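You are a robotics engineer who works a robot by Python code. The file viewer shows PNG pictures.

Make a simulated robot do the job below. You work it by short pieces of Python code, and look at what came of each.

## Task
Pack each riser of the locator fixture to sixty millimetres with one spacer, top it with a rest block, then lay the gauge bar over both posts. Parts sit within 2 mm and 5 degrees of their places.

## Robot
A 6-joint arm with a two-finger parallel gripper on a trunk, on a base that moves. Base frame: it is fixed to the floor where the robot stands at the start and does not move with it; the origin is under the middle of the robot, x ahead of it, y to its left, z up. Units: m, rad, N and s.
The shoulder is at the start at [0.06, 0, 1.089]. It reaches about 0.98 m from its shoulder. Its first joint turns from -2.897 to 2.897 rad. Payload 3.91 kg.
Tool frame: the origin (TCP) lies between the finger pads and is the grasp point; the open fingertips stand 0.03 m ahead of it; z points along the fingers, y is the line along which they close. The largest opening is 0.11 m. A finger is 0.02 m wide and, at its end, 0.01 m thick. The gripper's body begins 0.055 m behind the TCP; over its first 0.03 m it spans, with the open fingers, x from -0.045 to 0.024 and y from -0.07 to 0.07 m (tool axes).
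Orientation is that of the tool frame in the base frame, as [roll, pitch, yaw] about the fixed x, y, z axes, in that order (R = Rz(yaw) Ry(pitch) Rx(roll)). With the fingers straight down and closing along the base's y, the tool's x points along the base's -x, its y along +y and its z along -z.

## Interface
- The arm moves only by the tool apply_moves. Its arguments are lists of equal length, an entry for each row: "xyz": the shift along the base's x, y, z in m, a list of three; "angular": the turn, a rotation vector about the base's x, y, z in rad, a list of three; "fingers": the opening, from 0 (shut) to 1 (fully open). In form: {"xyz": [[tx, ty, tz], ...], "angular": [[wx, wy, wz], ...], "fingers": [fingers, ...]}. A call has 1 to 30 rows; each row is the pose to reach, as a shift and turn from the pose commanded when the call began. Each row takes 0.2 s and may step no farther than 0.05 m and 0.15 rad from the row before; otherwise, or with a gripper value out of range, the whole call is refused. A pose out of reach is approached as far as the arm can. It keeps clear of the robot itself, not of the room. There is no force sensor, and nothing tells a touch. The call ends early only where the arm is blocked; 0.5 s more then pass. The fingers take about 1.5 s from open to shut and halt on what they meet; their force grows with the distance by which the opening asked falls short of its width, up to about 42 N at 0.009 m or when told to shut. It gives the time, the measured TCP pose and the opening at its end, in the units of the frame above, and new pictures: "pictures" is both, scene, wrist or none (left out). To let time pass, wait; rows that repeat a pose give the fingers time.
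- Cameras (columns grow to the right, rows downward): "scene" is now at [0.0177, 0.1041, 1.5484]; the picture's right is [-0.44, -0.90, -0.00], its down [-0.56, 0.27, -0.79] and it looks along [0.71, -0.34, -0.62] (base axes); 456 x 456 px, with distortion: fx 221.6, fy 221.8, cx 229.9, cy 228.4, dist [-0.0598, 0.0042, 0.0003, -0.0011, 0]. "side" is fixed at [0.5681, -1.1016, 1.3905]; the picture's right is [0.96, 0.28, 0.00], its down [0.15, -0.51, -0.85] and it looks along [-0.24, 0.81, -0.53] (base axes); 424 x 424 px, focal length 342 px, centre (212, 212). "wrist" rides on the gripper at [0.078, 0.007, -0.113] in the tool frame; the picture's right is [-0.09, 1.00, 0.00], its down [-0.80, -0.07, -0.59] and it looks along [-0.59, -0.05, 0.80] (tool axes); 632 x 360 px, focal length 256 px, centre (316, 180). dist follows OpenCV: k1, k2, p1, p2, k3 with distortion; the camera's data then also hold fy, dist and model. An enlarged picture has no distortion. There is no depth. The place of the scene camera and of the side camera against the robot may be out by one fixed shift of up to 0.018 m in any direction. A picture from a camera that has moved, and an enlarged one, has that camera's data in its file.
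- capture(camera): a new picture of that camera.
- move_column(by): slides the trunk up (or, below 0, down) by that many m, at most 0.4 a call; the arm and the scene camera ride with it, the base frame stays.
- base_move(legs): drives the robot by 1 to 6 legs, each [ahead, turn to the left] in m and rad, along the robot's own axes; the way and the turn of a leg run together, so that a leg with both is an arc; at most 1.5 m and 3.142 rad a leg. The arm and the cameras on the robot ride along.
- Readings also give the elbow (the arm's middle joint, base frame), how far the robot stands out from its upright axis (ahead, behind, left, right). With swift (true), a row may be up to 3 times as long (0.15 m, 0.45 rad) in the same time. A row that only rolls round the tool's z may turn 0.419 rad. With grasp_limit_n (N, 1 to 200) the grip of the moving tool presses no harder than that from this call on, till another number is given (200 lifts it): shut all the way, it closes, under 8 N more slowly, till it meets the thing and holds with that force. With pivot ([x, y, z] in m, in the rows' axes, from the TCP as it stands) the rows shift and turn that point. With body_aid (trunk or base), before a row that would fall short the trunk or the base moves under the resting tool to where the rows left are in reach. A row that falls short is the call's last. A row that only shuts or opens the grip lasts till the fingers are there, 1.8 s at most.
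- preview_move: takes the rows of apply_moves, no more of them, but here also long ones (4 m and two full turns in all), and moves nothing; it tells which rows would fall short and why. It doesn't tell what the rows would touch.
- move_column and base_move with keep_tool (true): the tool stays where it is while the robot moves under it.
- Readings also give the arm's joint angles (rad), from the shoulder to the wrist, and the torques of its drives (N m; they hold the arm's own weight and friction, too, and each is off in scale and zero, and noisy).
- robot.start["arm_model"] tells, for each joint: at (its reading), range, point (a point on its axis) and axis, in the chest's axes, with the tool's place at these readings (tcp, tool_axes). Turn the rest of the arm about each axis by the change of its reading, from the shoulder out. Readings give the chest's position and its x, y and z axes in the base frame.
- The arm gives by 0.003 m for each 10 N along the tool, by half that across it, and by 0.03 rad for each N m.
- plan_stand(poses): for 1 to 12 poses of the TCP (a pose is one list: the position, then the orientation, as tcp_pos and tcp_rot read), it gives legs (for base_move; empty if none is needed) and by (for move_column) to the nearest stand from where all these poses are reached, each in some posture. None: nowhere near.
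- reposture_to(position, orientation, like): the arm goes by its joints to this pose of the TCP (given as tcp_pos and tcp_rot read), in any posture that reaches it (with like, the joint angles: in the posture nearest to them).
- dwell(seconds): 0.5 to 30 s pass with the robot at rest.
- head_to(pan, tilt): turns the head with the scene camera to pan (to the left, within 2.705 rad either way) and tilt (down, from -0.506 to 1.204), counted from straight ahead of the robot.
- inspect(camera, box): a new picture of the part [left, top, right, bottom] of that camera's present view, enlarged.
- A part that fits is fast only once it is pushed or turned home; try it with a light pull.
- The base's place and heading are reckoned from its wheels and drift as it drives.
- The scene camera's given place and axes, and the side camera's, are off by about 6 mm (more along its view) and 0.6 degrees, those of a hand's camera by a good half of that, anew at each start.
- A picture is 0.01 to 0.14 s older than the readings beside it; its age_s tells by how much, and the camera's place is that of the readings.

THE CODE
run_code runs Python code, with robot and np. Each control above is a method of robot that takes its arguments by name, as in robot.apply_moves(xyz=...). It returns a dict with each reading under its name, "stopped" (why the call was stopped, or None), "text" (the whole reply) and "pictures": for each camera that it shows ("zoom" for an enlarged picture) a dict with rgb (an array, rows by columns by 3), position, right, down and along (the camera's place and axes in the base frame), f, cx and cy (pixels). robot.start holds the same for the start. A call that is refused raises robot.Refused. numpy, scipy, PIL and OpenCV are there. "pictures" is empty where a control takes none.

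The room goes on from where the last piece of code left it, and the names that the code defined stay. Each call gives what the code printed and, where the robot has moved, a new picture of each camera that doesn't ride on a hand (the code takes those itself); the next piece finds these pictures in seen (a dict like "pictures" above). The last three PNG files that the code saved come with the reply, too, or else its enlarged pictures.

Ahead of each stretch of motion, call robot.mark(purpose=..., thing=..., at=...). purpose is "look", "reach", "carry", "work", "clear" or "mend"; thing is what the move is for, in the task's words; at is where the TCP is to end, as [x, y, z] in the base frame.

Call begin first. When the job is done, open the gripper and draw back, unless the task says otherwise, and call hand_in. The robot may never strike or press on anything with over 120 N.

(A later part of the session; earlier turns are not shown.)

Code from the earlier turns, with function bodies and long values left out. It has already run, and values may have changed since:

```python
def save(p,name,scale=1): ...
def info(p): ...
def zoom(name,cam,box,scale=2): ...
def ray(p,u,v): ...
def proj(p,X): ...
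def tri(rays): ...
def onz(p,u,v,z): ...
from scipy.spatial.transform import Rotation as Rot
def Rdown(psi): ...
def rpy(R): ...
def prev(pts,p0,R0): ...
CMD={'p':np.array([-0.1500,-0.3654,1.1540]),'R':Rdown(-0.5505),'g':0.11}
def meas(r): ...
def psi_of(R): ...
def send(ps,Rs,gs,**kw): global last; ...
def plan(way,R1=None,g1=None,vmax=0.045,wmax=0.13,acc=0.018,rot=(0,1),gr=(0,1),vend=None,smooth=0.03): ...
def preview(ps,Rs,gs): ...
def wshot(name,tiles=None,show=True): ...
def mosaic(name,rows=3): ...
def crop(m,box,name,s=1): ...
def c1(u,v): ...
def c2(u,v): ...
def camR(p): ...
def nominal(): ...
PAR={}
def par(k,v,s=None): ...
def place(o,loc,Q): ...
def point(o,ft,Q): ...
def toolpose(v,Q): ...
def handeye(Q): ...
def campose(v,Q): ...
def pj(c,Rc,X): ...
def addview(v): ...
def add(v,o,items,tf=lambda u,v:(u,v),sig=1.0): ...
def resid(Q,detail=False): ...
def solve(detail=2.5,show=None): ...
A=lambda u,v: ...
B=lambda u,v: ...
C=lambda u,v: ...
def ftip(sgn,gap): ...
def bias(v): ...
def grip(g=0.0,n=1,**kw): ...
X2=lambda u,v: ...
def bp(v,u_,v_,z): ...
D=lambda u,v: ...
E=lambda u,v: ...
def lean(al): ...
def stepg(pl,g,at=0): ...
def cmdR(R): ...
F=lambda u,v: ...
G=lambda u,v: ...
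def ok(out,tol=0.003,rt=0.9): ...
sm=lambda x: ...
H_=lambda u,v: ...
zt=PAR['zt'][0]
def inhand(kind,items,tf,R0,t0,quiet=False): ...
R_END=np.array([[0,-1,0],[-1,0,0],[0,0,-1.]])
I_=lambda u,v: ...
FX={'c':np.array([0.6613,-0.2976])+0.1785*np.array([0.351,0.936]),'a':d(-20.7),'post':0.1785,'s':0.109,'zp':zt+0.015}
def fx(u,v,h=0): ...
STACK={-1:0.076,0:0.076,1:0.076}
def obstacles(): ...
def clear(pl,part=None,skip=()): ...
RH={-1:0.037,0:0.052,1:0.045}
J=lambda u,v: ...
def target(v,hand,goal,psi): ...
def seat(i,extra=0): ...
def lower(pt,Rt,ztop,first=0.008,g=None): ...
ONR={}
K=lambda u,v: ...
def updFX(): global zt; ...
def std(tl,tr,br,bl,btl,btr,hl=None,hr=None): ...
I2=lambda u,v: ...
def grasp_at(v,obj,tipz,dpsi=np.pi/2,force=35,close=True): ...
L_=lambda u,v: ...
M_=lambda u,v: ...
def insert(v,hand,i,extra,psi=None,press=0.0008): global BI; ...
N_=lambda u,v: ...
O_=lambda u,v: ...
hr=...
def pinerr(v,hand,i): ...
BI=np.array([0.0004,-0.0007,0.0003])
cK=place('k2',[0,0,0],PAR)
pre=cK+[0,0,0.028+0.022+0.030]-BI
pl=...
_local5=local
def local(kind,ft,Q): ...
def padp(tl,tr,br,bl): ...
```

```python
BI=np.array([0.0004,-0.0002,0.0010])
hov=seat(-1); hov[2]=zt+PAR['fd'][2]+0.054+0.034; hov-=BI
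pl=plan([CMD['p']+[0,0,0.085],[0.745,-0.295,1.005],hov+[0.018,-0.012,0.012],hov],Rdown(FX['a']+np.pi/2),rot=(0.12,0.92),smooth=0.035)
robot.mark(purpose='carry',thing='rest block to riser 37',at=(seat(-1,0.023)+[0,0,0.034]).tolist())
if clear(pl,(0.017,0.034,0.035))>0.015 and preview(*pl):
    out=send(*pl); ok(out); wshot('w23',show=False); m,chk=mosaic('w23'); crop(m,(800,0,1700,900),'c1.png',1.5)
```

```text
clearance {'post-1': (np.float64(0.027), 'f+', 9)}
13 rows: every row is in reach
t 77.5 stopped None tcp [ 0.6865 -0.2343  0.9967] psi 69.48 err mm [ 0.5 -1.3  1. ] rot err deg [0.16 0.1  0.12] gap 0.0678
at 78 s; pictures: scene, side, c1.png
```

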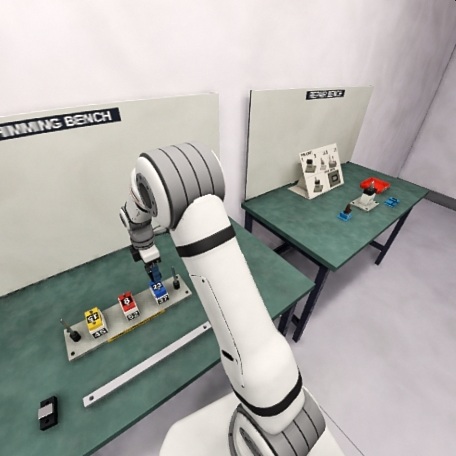

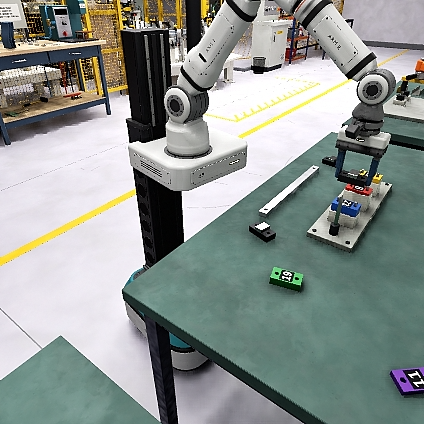

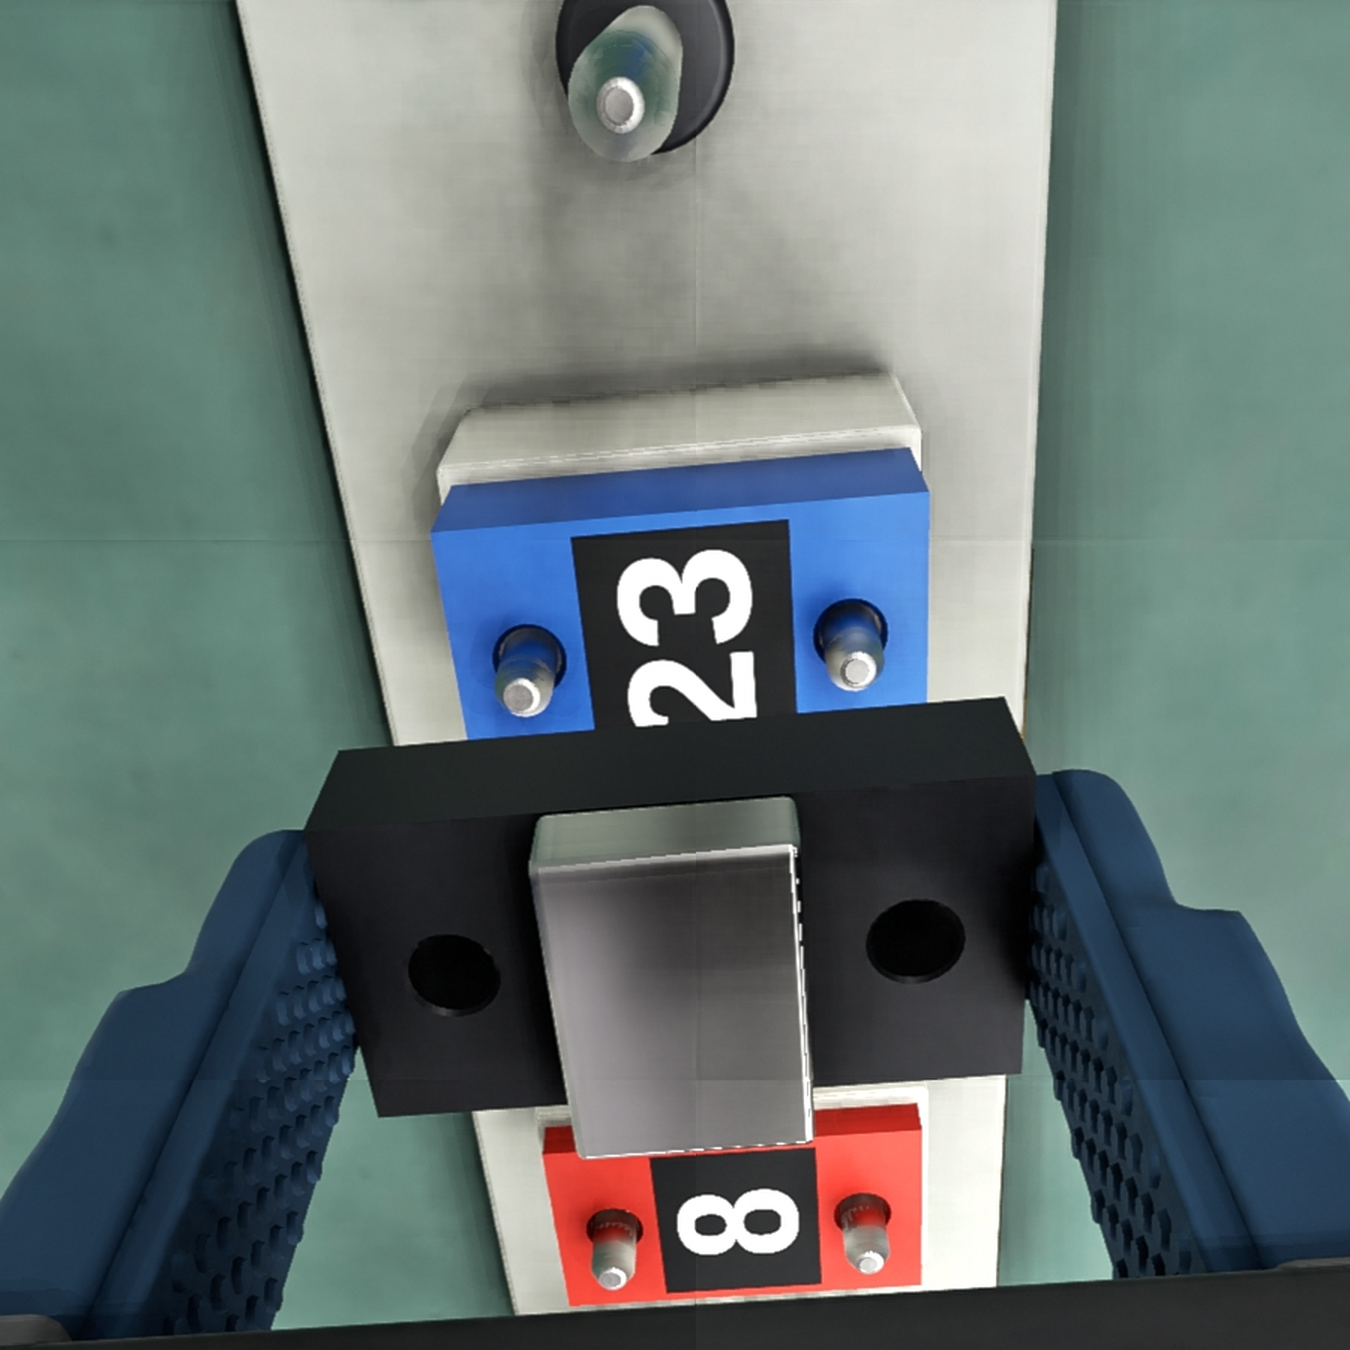

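```python
ONR['redP']=('red',0,0); par('redP',[*seat(0)[:2],PAR['fix'][2]],1)
add('w23','fix',[(('pin',-1,1),(520.5,696.5)),(('pin',-1,-1),(856,670.5)),(('pin',0,1),(612.5,1278)),(('pin',0,-1),(869,1262.5)),(('post',-1),(619,105))],L_)
add('w23','blueP',std((431,532),(930,491),None,None,(451,486),(910,448)),L_)
add('w23','redP',std((543,1154),(922,1130),(921,1284),(569,1306),(546,1127),(916,1104)),L_)
solve(show=['zt','fix','fd','redP'],detail=3.5); updFX(); print(seat(0))
hk=inhand('k2',std((304,833),(1036,774),(1021,1073),(380,1117),(339,751),(1004,697),(454,975.5),(915.5,941)),L_,R_END,[0,0,0.034])
def insert1(v,hand,i,extra,press=0.0006):
    global BI
    BI=bias(v)[0]; print('bias',(BI*1e3).round(2),np.degrees(bias(v)[1]).round(2))
    pt,Rt=target(v,hand,seat(i,extra),PAR['fix'][2]); print('shift',((pt-CMD['p'])*1e3).round(2),np.degrees(Rot.from_matrix(Rt@CMD['R'].T).as_rotvec()).round(2))
    engage=PAR['fd'][2]-PAR['fd'][4]-RH[i]-extra
    pl=lower(pt,Rt,pt[2]+engage,first=engage+press); print([round(p[2]-pt[2]-engage,4) for p in pl[0]]); out=send(*pl); print(out['joint torques'])
    return ok(out,0.0035,0.8)
if pinerr('w23',hk,-1)<0.004 and insert1('w23',hk,-1,0.023):
    robot.mark(purpose='clear',thing='rest block',at=(CMD['p']+[0,0,0.07]).tolist()); grip(0.096)
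wshot('w24'); zoom('n','side',[315,170,385,240])
```

```text
rms 0.61
w12 k2 ('t', 1, 1) [-2.9  3.5]
w13 green ('t', -1, -1) [4.1 0.5]
zt [819.69] +- [0.43]
fix [ 725.08 -130.4  -360.29] +- [0.2  0.23 0.86]
fd [109.92 179.83  89.02 131.93  15.96] +- [0.15 0.21 0.29 0.36 0.27]
redP [ 725.14 -130.32 -360.78] +- [0.28 0.32 3.99]
[ 0.72508113 -0.13040207  0.88765176]
in hand: bottom centre mm [-0.59  0.14 34.64] rot deg [ 0.17  0.29 -0.13] +- [0.09 0.05 0.13] [0.22 0.22 0.12] max res 0.9
pin-hole [[ -0.13   0.49 -53.4 ]
 [ -0.16   0.26 -53.45]]
bias [ 0.46 -1.31  1.09] [0.18 0.05 0.15]
shift [ -0.15   0.28 -66.49] [ 0.16  0.   -0.28]
[np.float64(0.0445), np.float64(0.0267), np.float64(0.0138), np.float64(0.0062), np.float64(0.0012), np.float64(-0.0037), np.float64(-0.0087), np.float64(-0.0137)]
t 79.5 stopped None tcp [ 0.6882 -0.2336  0.93  ] psi 69.13 err mm [ 2.4 -0.8  1.4] rot err deg [-0.07  0.06  0.06] gap 0.0678
[-0.82, -22.75, 0.15, -8.83, 0.1, -0.2, 0.02]
t 80.3 stopped None tcp [ 0.6884 -0.2337  0.9297] psi 69.13 err mm [ 2.6 -0.9  1.1] rot err deg [-0.12 -0.06  0.06] gap 0.0958
n 2069.0 -623.9 254.4 (424, 424, 3)
at 80 s; pictures: scene, side, w24.png, n.png
```

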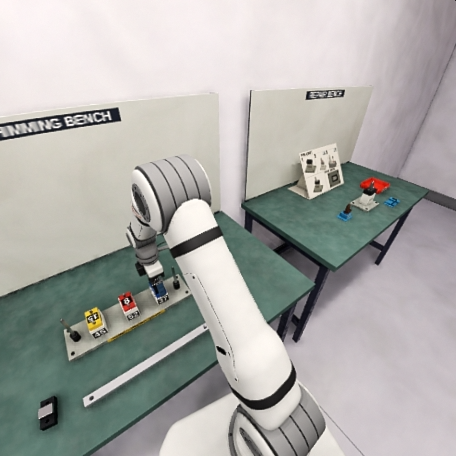

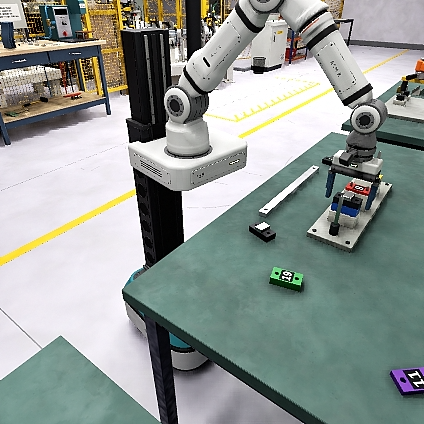

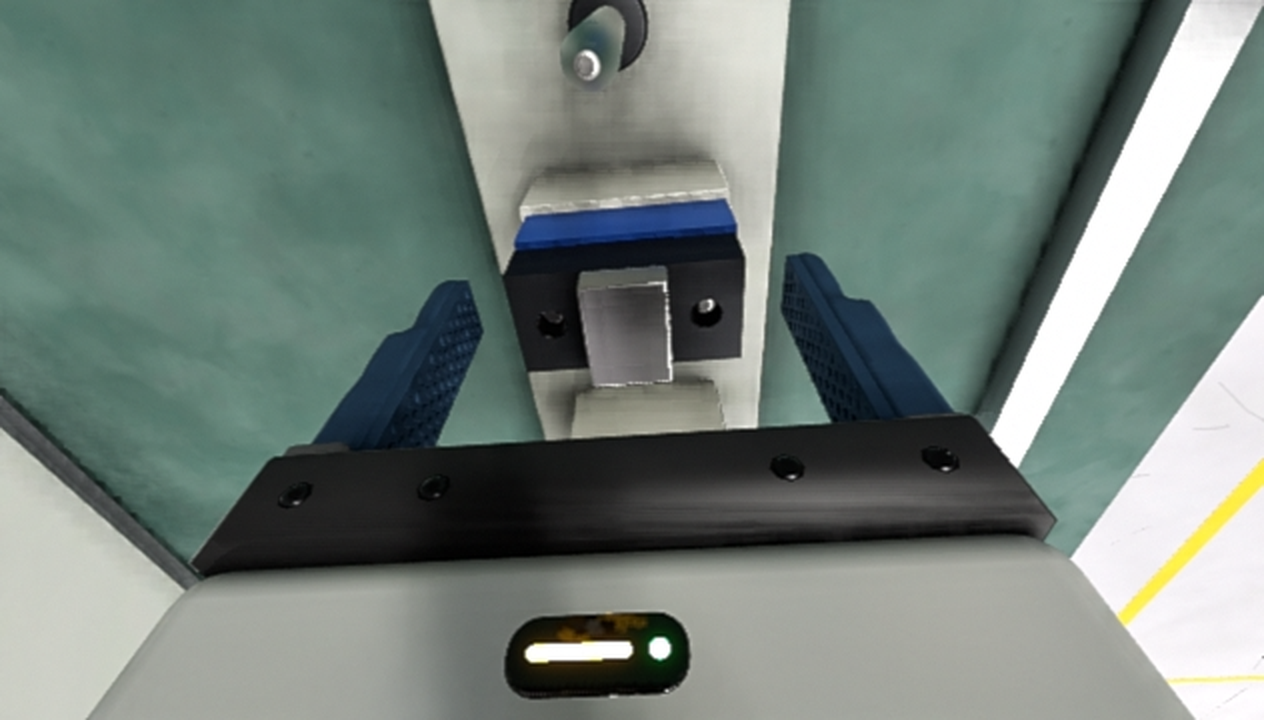

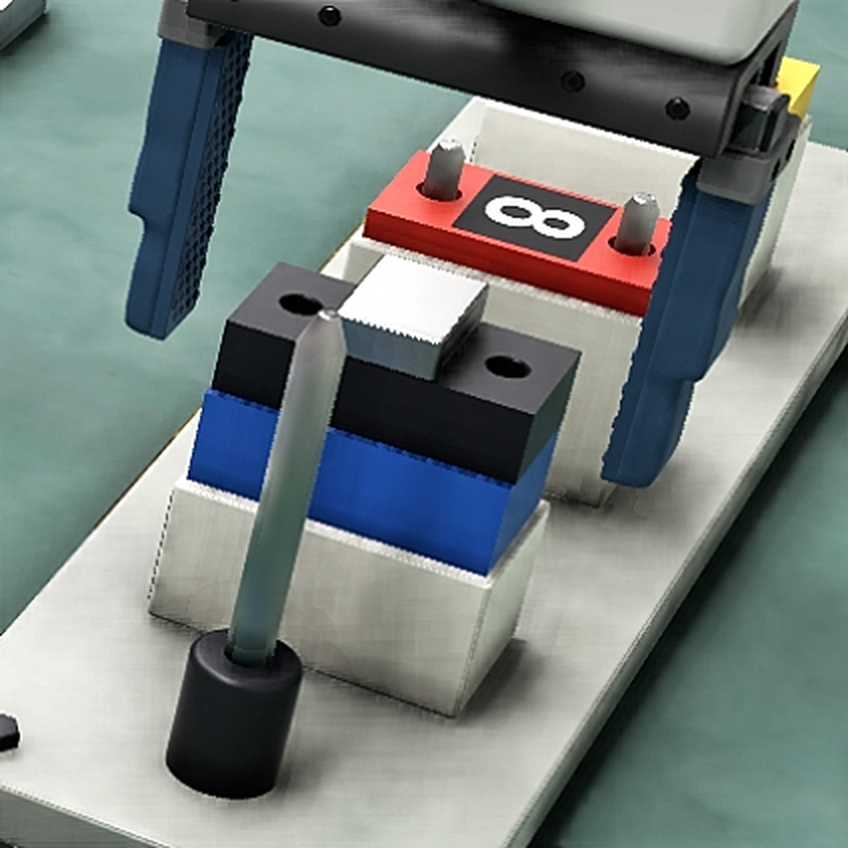

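```python
STACK[-1]=0.088
BI=np.array([0.0008,-0.0008,0.0002])
cK=place('k1',[0,0,0],PAR); pre=cK+[0,0,0.028+0.022+0.030]-BI
pl=plan([CMD['p']+[0,0,0.068],[0.58,-0.268,0.995],pre+[0.012,0.008,0.045],pre],Rdown(PAR['k1'][2]+np.pi/2),rot=(0.25,0.88),smooth=0.03)
robot.mark(purpose='reach',thing='rest block',at=(cK+[0,0,0.034]).tolist())
if clear(pl)>0.009 and preview(*pl):
    out=send(*pl); ok(out); print(out['joint angles']); wshot('w25'); m,chk=mosaic('w25'); crop(m,(900,200,1650,700),'c1.png',2)
```

```text
clearance {'post-1': (np.float64(0.009), 'f-', 4), 'riser-1': (np.float64(0.012), 'f+', 1)}
at 80 s; pictures: none, as the robot has not moved
```

```python
pl=plan([CMD['p']+[0,0,0.08],[0.585,-0.25,1.005],pre+[0.012,0.01,0.045],pre],Rdown(PAR['k1'][2]+np.pi/2),rot=(0.25,0.88),smooth=0.03)
if clear(pl)>0.011 and preview(*pl):
    out=send(*pl); ok(out); print(out['joint angles']); wshot('w25'); m,chk=mosaic('w25'); crop(m,(900,200,1650,700),'c1.png',2)
```

```text
clearance {'post-1': (np.float64(0.021), 'f-', 5), 'riser-1': (np.float64(0.012), 'f+', 1)}
11 rows: every row is in reach
t 82.9 stopped None tcp [ 0.4785 -0.3353  0.9005] psi 54.01 err mm [ 2.9 -0.4  1. ] rot err deg [-0.01 -0.11 -0.04] gap 0.0958
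[0.171, 0.478, 0.0, 2.236, -0.002, 0.426, -1.665]
at 83 s; pictures: scene, side, w25.png, c1.png
```

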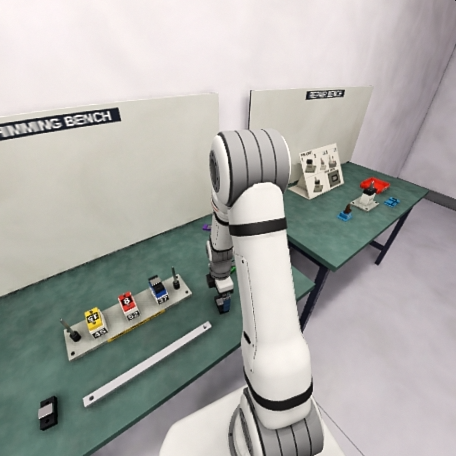

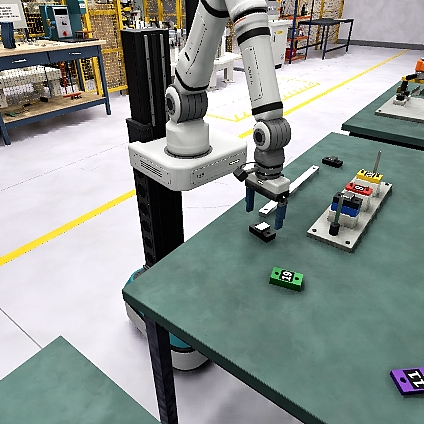

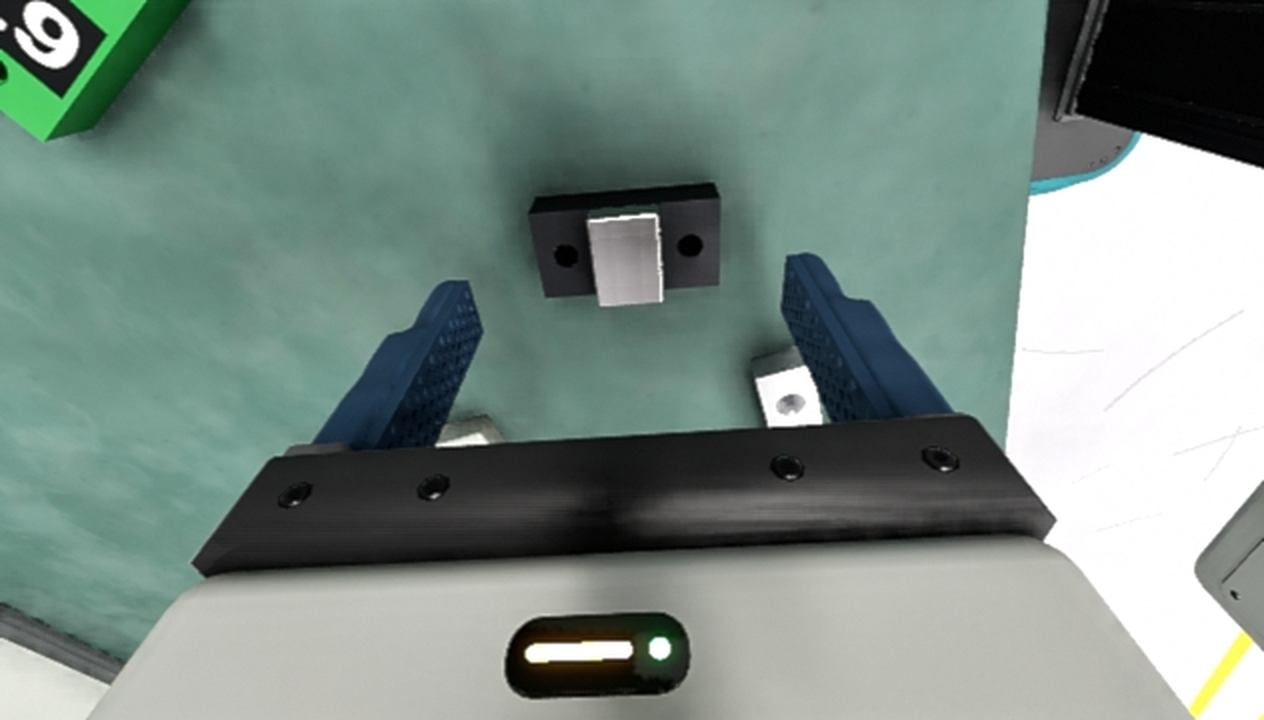

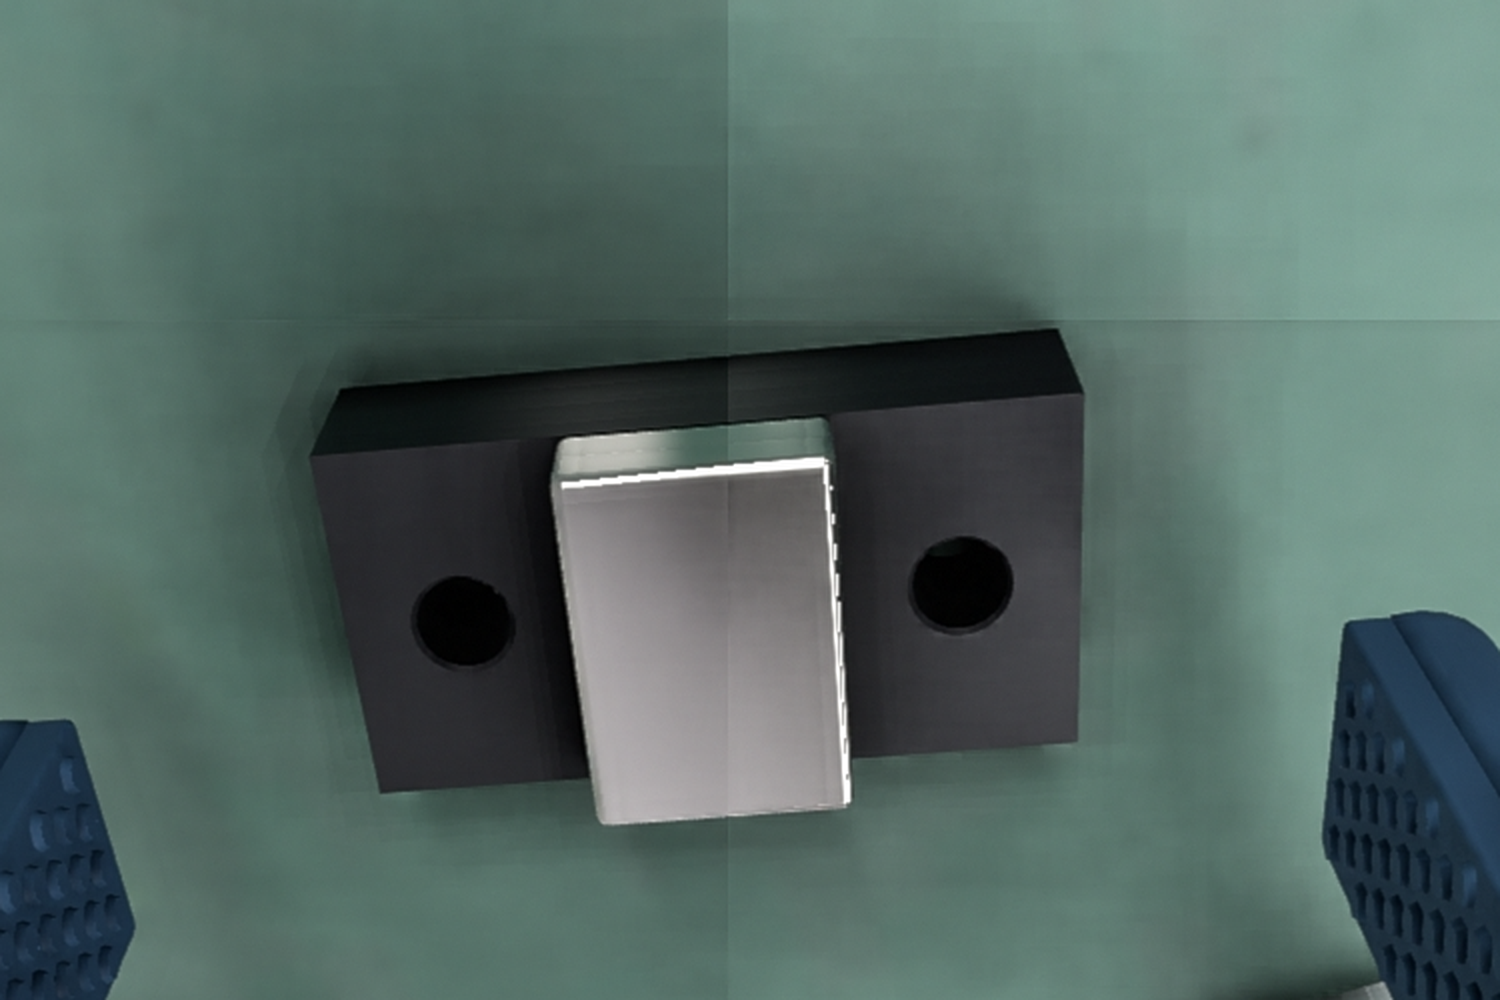

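```python
add('w25','k1',std((311,457),(1084,392),(1078,741),(381,793),(341,389),(1058,328),(463.5,623),(961,584.5)),I2)
add('w25','bar',[(('h',-1),(791,404)),(('t',-1,-1),(755,379))],X2,3.)
solve(show=['zt','k1','bar'],detail=3.5); updFX()
out=grasp_at('w25','k1',0.004)
wshot('w26')
if 0.065<out['finger_gap']<0.070:
    BI=np.array([0.0005,-0.0004,0.0008])
    hov=seat(0); hov[2]=zt+PAR['fd'][2]+0.054+0.034; hov-=BI
    pl=plan([CMD['p']+[0,0,0.06],[0.56,-0.235,0.985],hov+[-0.035,-0.018,0.014],hov],Rdown(FX['a']+np.pi/2),rot=(0.1,0.8),smooth=0.035)
    robot.mark(purpose='carry',thing='rest block to riser 52',at=(seat(0,0.008)+[0,0,0.034]).tolist())
    if clear(pl,(0.017,0.034,0.035))>0.015 and preview(*pl):
        out=send(*pl); ok(out); wshot('w27',show=False); m,chk=mosaic('w27'); crop(m,(800,0,1700,900),'c1.png',1.5)
```

```text
rms 0.61
w12 k2 ('t', 1, 1) [-2.9  3.5]
w13 green ('t', -1, -1) [4.2 0.5]
zt [819.69] +- [0.43]
k1 [ 476.49 -335.67 -627.4 ] +- [0.19 0.17 1.49]
bar [ 533.76  -60.57 1207.56] +- [0.31 0.38 1.25]
bias [ 0.91 -0.56  1.27] shift [ -0.   -0.2 -47.1] [0.02 0.06 0.06]
t 84.5 stopped None tcp [ 0.477  -0.3363  0.8531] psi 54.01 err mm [ 1.4 -1.2  0.7] rot err deg [-0.12 -0.1  -0.1 ] gap 0.0958
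t 86.1 stopped None tcp [ 0.4766 -0.3363  0.853 ] psi 54.01 err mm [ 1.  -1.2  0.6] rot err deg [-0.12 -0.1  -0.1 ] gap 0.0678
clearance {'riser-1': (np.float64(0.038), 'f-', 6)}
12 rows: every row is in reach
t 88.9 stopped None tcp [ 0.7239 -0.131   0.9972] psi 69.30 err mm [-0.7 -1.   1.3] rot err deg [ 0.09  0.07 -0.05] gap 0.0678
at 89 s; pictures: scene, side, w26.png, c1.png
```

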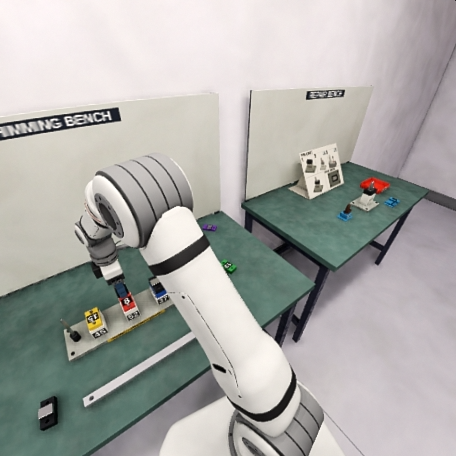

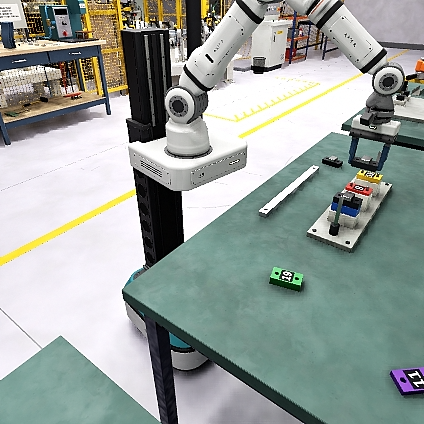

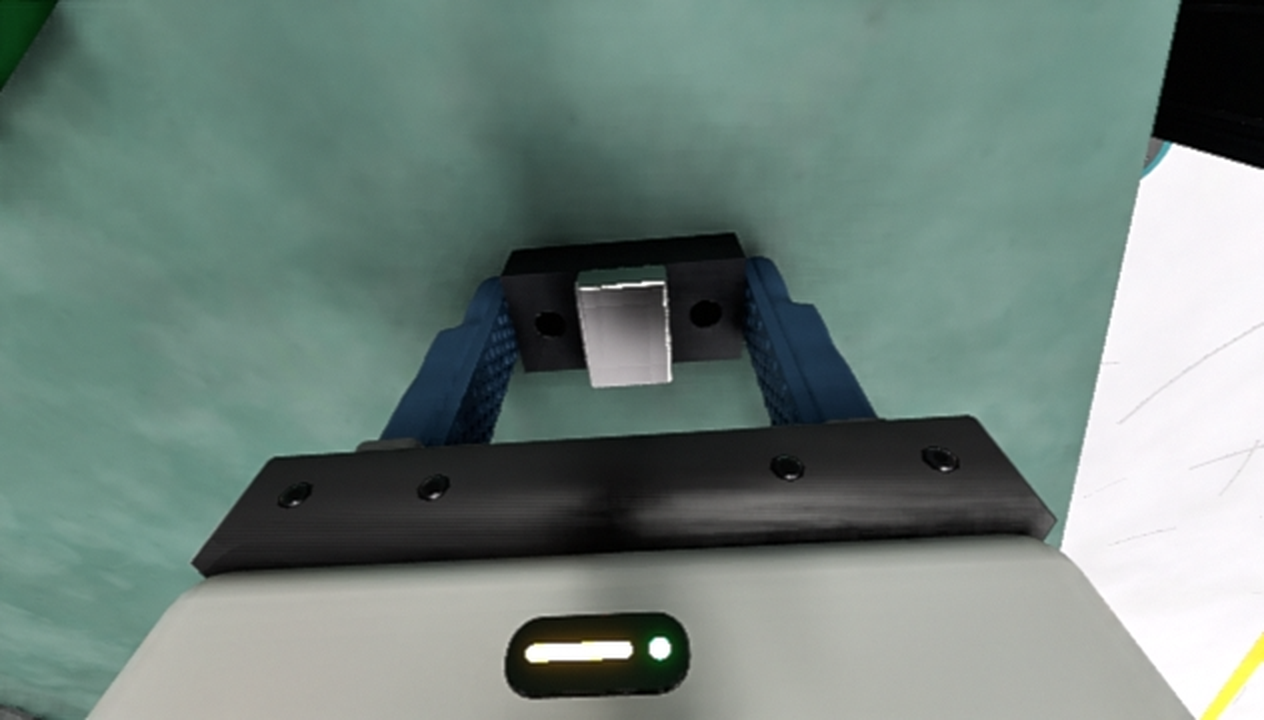

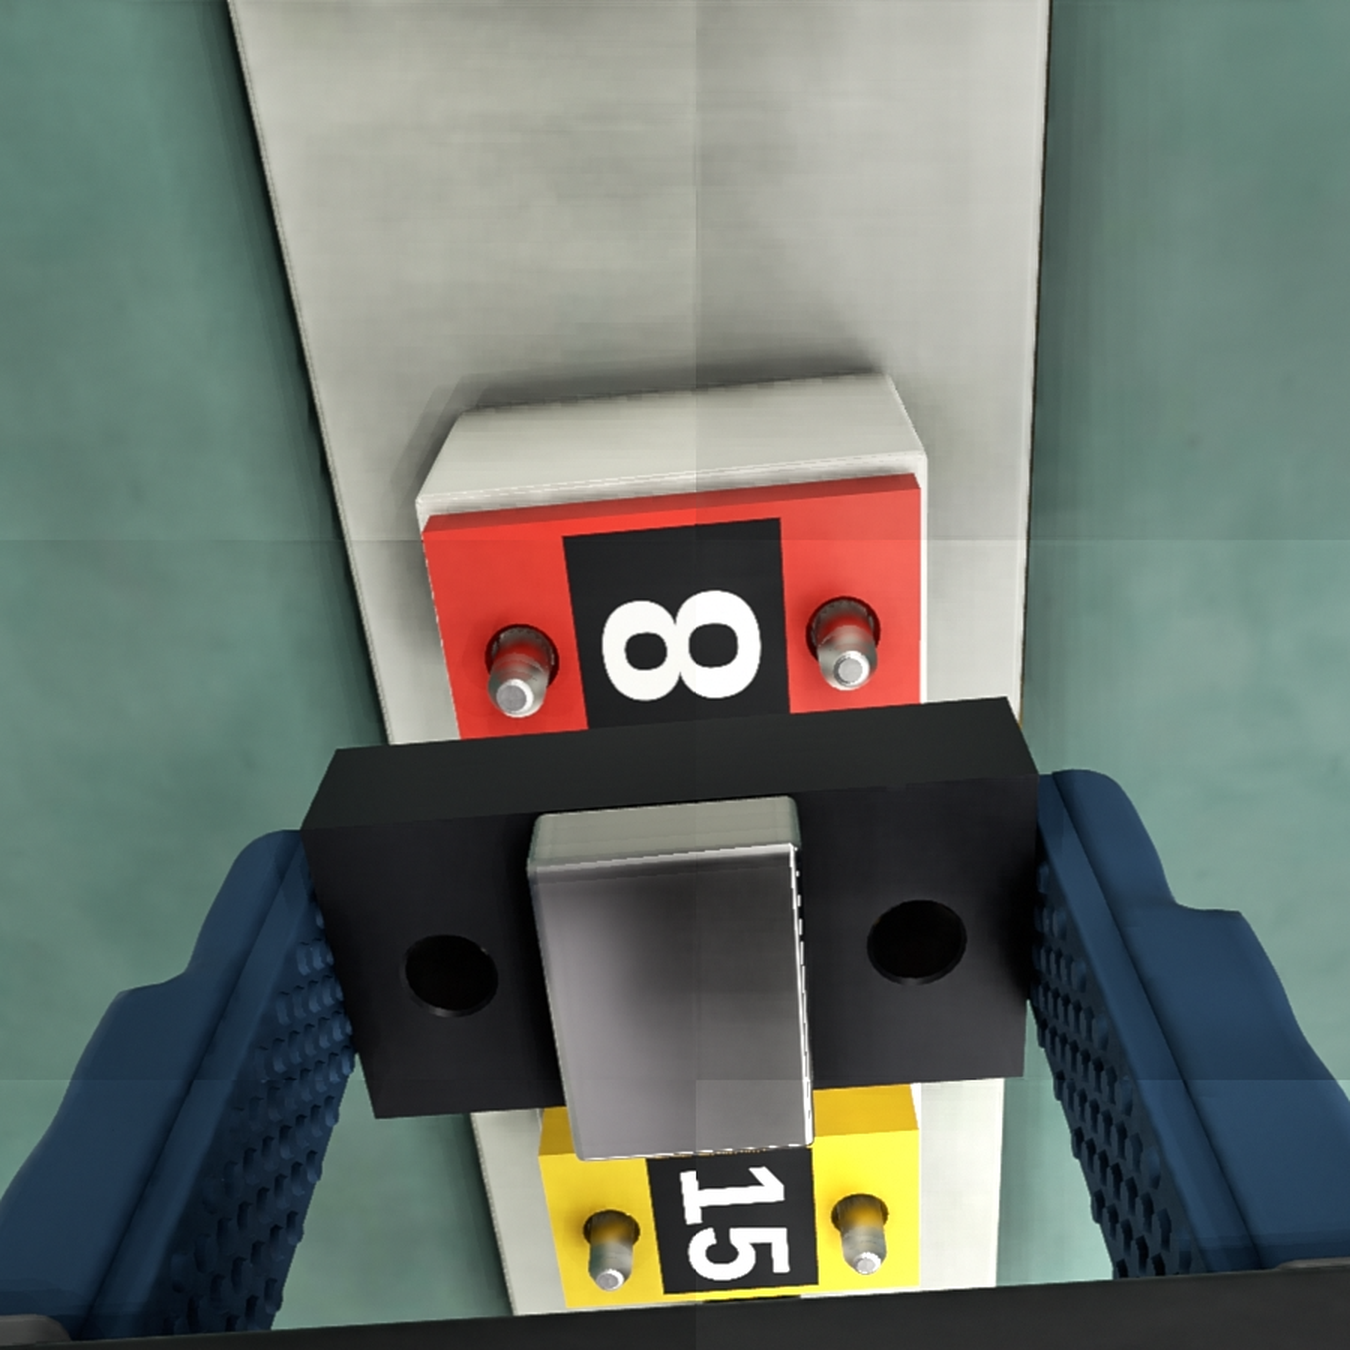

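```python
add('w27','fix',[(('pin',0,1),(513,697.5)),(('pin',0,-1),(848.5,669.5)),(('pin',1,1),(608.5,1280)),(('pin',1,-1),(866,1264))],L_)
add('w27','redP',std((422,533),(920,488),None,None,(430,516),(914,473)),L_)
add('w27','yellowP',std((539,1155),(919,1129),(919,1286),(566,1307),None,None),L_)
solve(show=['zt','fix','fd','redP'],detail=3.5); updFX()
hk=inhand('k1',std((300,831),(1038,773),(1023.5,1076),(375,1118),(336,749),(1007,697),(450,975.5),(916.5,942)),L_,R_END,[0,0,0.034])
if pinerr('w27',hk,0)<0.004 and insert1('w27',hk,0,0.008):
    robot.mark(purpose='clear',thing='rest block',at=(CMD['p']+[0,0,0.07]).tolist()); grip(0.096)
wshot('w28'); zoom('n','side',[322,158,392,228])
```

```text
rms 0.61
w12 k2 ('t', 1, 1) [-2.9  3.6]
w13 green ('t', -1, -1) [4.2 0.5]
zt [819.72] +- [0.43]
fix [ 725.01 -130.42 -360.17] +- [0.2  0.22 0.82]
fd [109.97 179.86  88.99 131.92  16.05] +- [0.13 0.2  0.28 0.35 0.26]
redP [ 724.81 -130.65 -359.51] +- [0.23 0.24 2.61]
in hand: bottom centre mm [ 0.07  0.18 33.37] rot deg [-0.07 -0.07 -0.06] +- [0.09 0.05 0.12] [0.21 0.22 0.12] max res 0.6
pin-hole [[  1.05   0.37 -54.66]
 [  1.1    0.39 -54.58]]
bias [-0.45 -0.79  0.8 ] [ 0.03  0.02 -0.09]
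shift [  1.04   0.45 -67.56] [-0.12 -0.06  0.04]
[np.float64(0.0457), np.float64(0.0278), np.float64(0.0144), np.float64(0.0064), np.float64(0.0014), np.float64(-0.0036), np.float64(-0.0086), np.float64(-0.0135)]
t 90.8 stopped None tcp [ 0.7254 -0.13    0.9298] psi 69.30 err mm [-0.2 -0.4  2.1] rot err deg [ 0.08  0.12 -0.09] gap 0.0678
[-0.92, -22.41, 0.24, -9.22, -0.2, -0.47, 0.09]
t 91.6 stopped None tcp [ 0.7257 -0.1301  0.9296] psi 69.30 err mm [ 0.1 -0.5  1.9] rot err deg [ 0.08  0.12 -0.09] gap 0.0958
n 2069.0 -666.3 327.1 (424, 424, 3)
at 92 s; pictures: scene, side, w28.png, n.png
```

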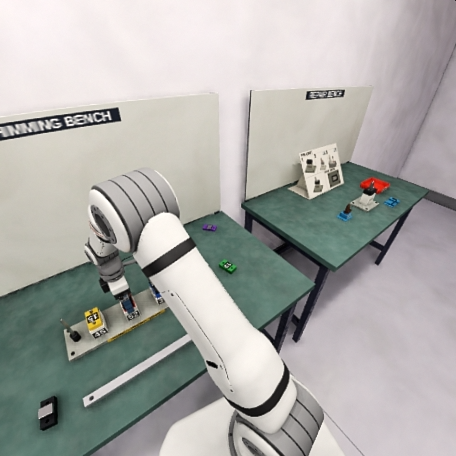

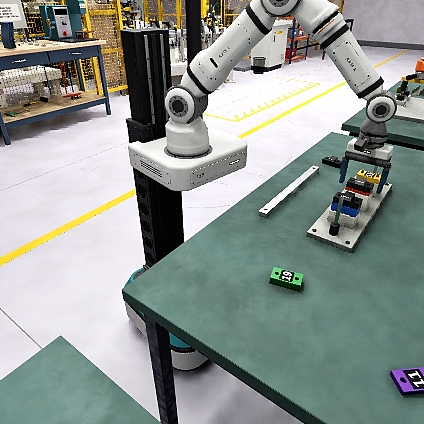

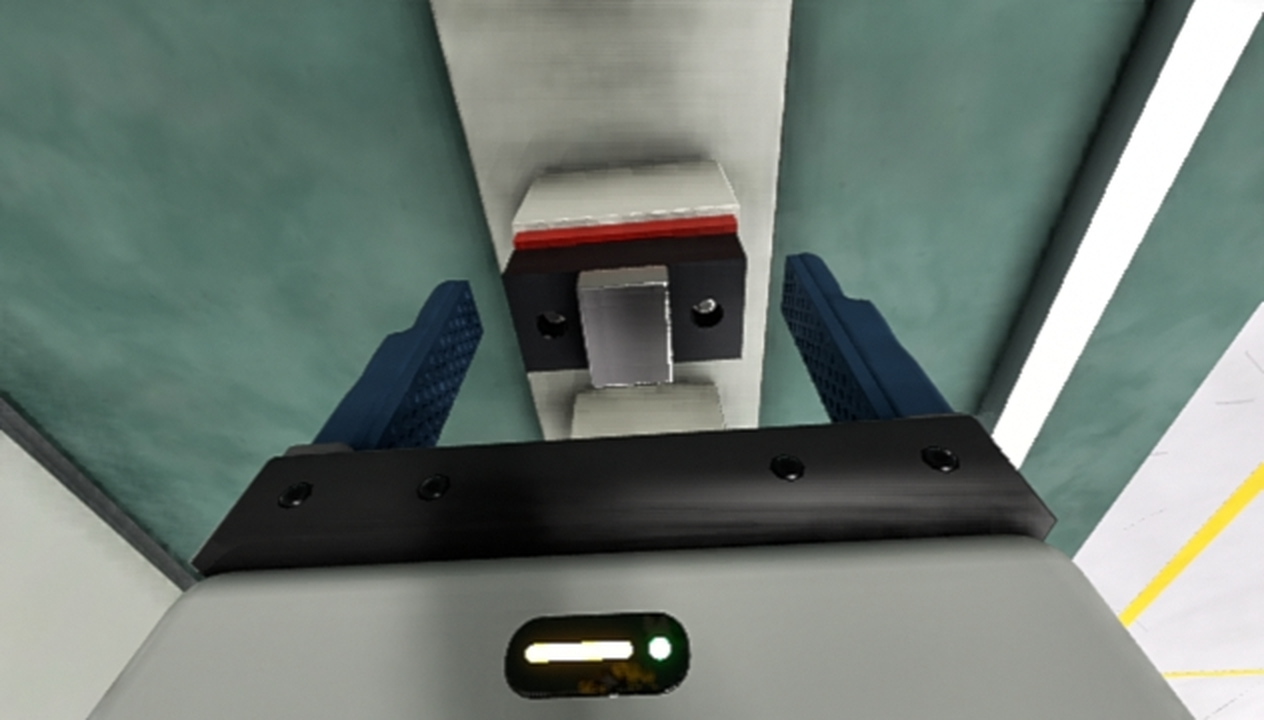

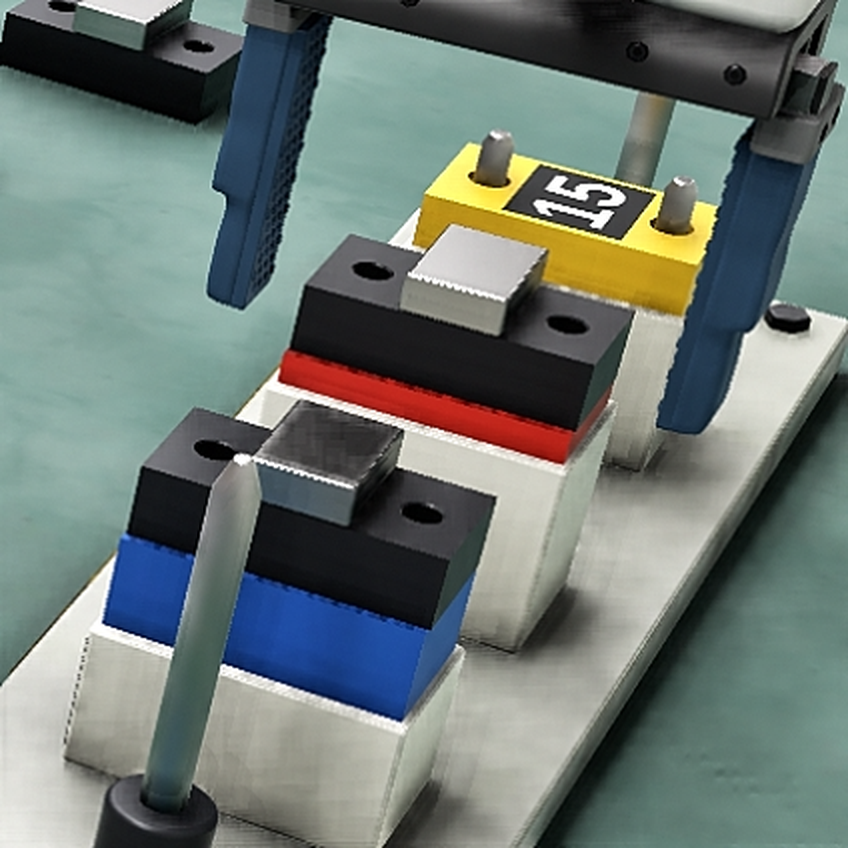

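```python
STACK[0]=0.088
BI=np.array([0.0002,-0.0003,0.0008])
cK=place('k3',[0,0,0],PAR); pre=cK+[0,0,0.028+0.022+0.030]-BI
pl=plan([CMD['p']+[0,0,0.068],[0.685,0.03,0.995],pre+[0.003,-0.016,0.045],pre],Rdown(PAR['k3'][2]+np.pi/2),rot=(0.25,0.88),smooth=0.03)
robot.mark(purpose='reach',thing='rest block',at=(cK+[0,0,0.034]).tolist())
if clear(pl)>0.011 and preview(*pl):
    out=send(*pl); ok(out); print(out['joint angles']); wshot('w29'); m,chk=mosaic('w29'); crop(m,(900,0,1900,700),'c1.png',1.5)
```

```text
clearance {'post1': (np.float64(0.038), 'f-', 6), 'riser0': (np.float64(0.011), 'f+', 0), 'riser1': (np.float64(0.047), 'f-', 6)}
at 92 s; pictures: none, as the robot has not moved
```

```python
if preview(*pl):
    out=send(*pl); ok(out); print(out['joint angles']); wshot('w29'); m,chk=mosaic('w29'); crop(m,(900,0,1900,700),'c1.png',1.5)
```

```text
12 rows: every row is in reach
t 94.5 stopped None tcp [0.665  0.1948 0.8984] psi 63.46 err mm [ 1.3 -1.3 -0.5] rot err deg [-0.37  0.02  0.05] gap 0.0958
[-1.042, 0.723, 0.0, 1.723, -0.007, 0.7, -0.613]
at 94 s; pictures: scene, side, w29.png, c1.png
```

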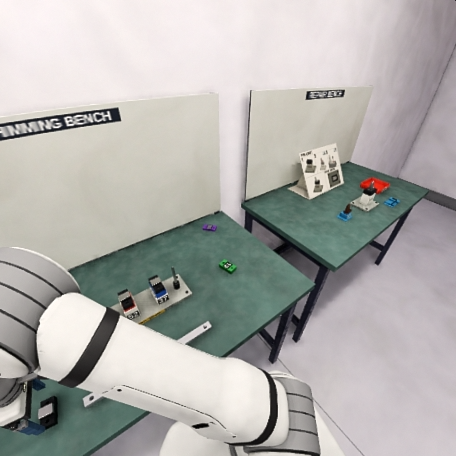

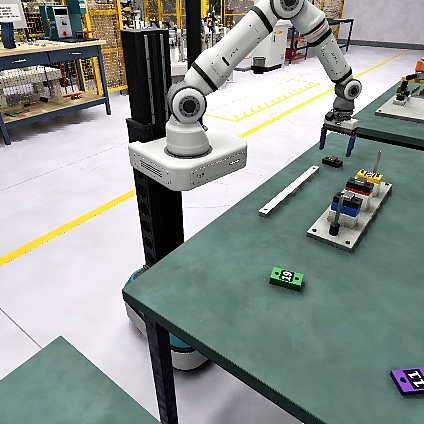

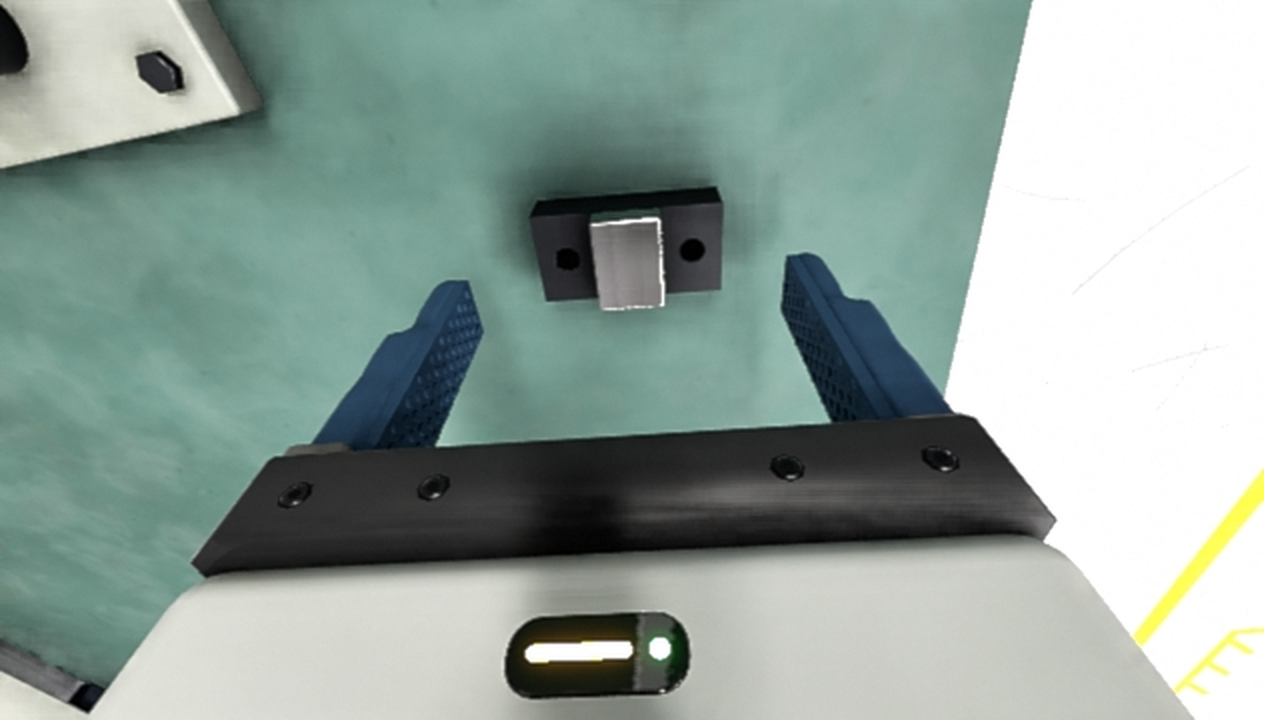

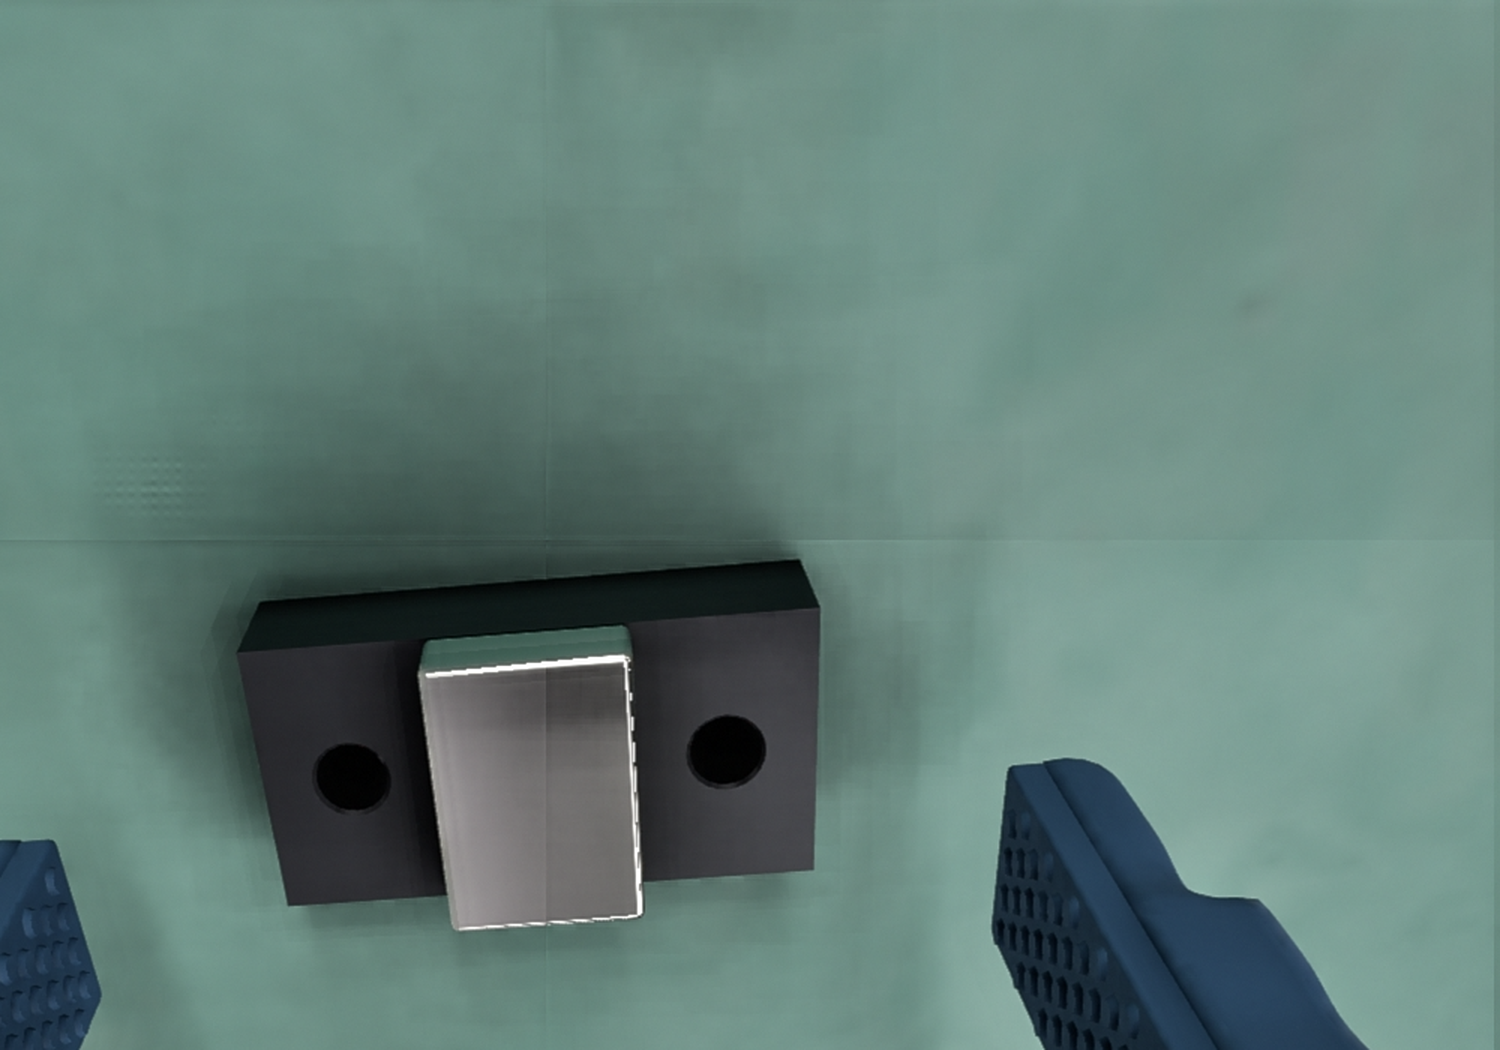

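```python
Q_=lambda u,v:(900+u/1.5,v/1.5)
add('w29','k3',std((238,653),(820,607),(814,869),(288,906),(260,602),(800,559),(351.5,778.5),(726.5,752)),Q_)
add('w29','fix',[(('bolt',-1,1),(156,72))],X2,3.)
solve(show=['zt','k3'],detail=3.5); updFX()
out=grasp_at('w29','k3',0.004)
wshot('w30')
if 0.065<out['finger_gap']<0.070:
    BI=np.array([0.0002,-0.0002,0.0008])
    hov=seat(1); hov[2]=zt+PAR['fd'][2]+0.054+0.034; hov-=BI
    pl=plan([CMD['p']+[0,0,0.07],[0.685,0.09,0.995],hov+[-0.025,0.022,0.016],hov],Rdown(FX['a']+np.pi/2),rot=(0.1,0.8),smooth=0.035)
    robot.mark(purpose='carry',thing='rest block to riser 45',at=(seat(1,0.015)+[0,0,0.034]).tolist())
    if clear(pl,(0.017,0.034,0.035))>0.015 and preview(*pl):
        out=send(*pl); ok(out); wshot('w31',show=False); m,chk=mosaic('w31'); crop(m,(800,0,1700,900),'c1.png',1.5); crop(m,(1800,400,2150,660),'c3.png',3)
```

```text
rms 0.61
w12 k2 ('t', 1, 1) [-2.9  3.6]
w13 green ('t', -1, -1) [4.2 0.5]
zt [819.73] +- [0.43]
k3 [ 664.07  195.69 -466.01] +- [0.37 0.39 2.49]
bias [ 0.58 -0.77  0.01] shift [ -0.2   0.4 -45.2] [ 0.37 -0.05 -0.19]
t 96.1 stopped None tcp [0.6639 0.1948 0.8532] psi 63.40 err mm [ 0.4 -1.7 -0.5] rot err deg [ 0.02 -0.19  0.18] gap 0.0958
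t 97.4 stopped None tcp [0.6643 0.1951 0.8537] psi 63.40 err mm [ 0.8 -1.4 -0. ] rot err deg [ 0.02 -0.19  0.18] gap 0.0681
clearance {'post1': (np.float64(0.028), 'f-', 6)}
10 rows: every row is in reach
t 99.8 stopped None tcp [ 0.7647 -0.029   0.9959] psi 69.25 err mm [ 1.1 -1.6 -0.1] rot err deg [-0.14 -0.04 -0.1 ] gap 0.0681
at 100 s; pictures: scene, side, w30.png, c1.png, c3.png
```

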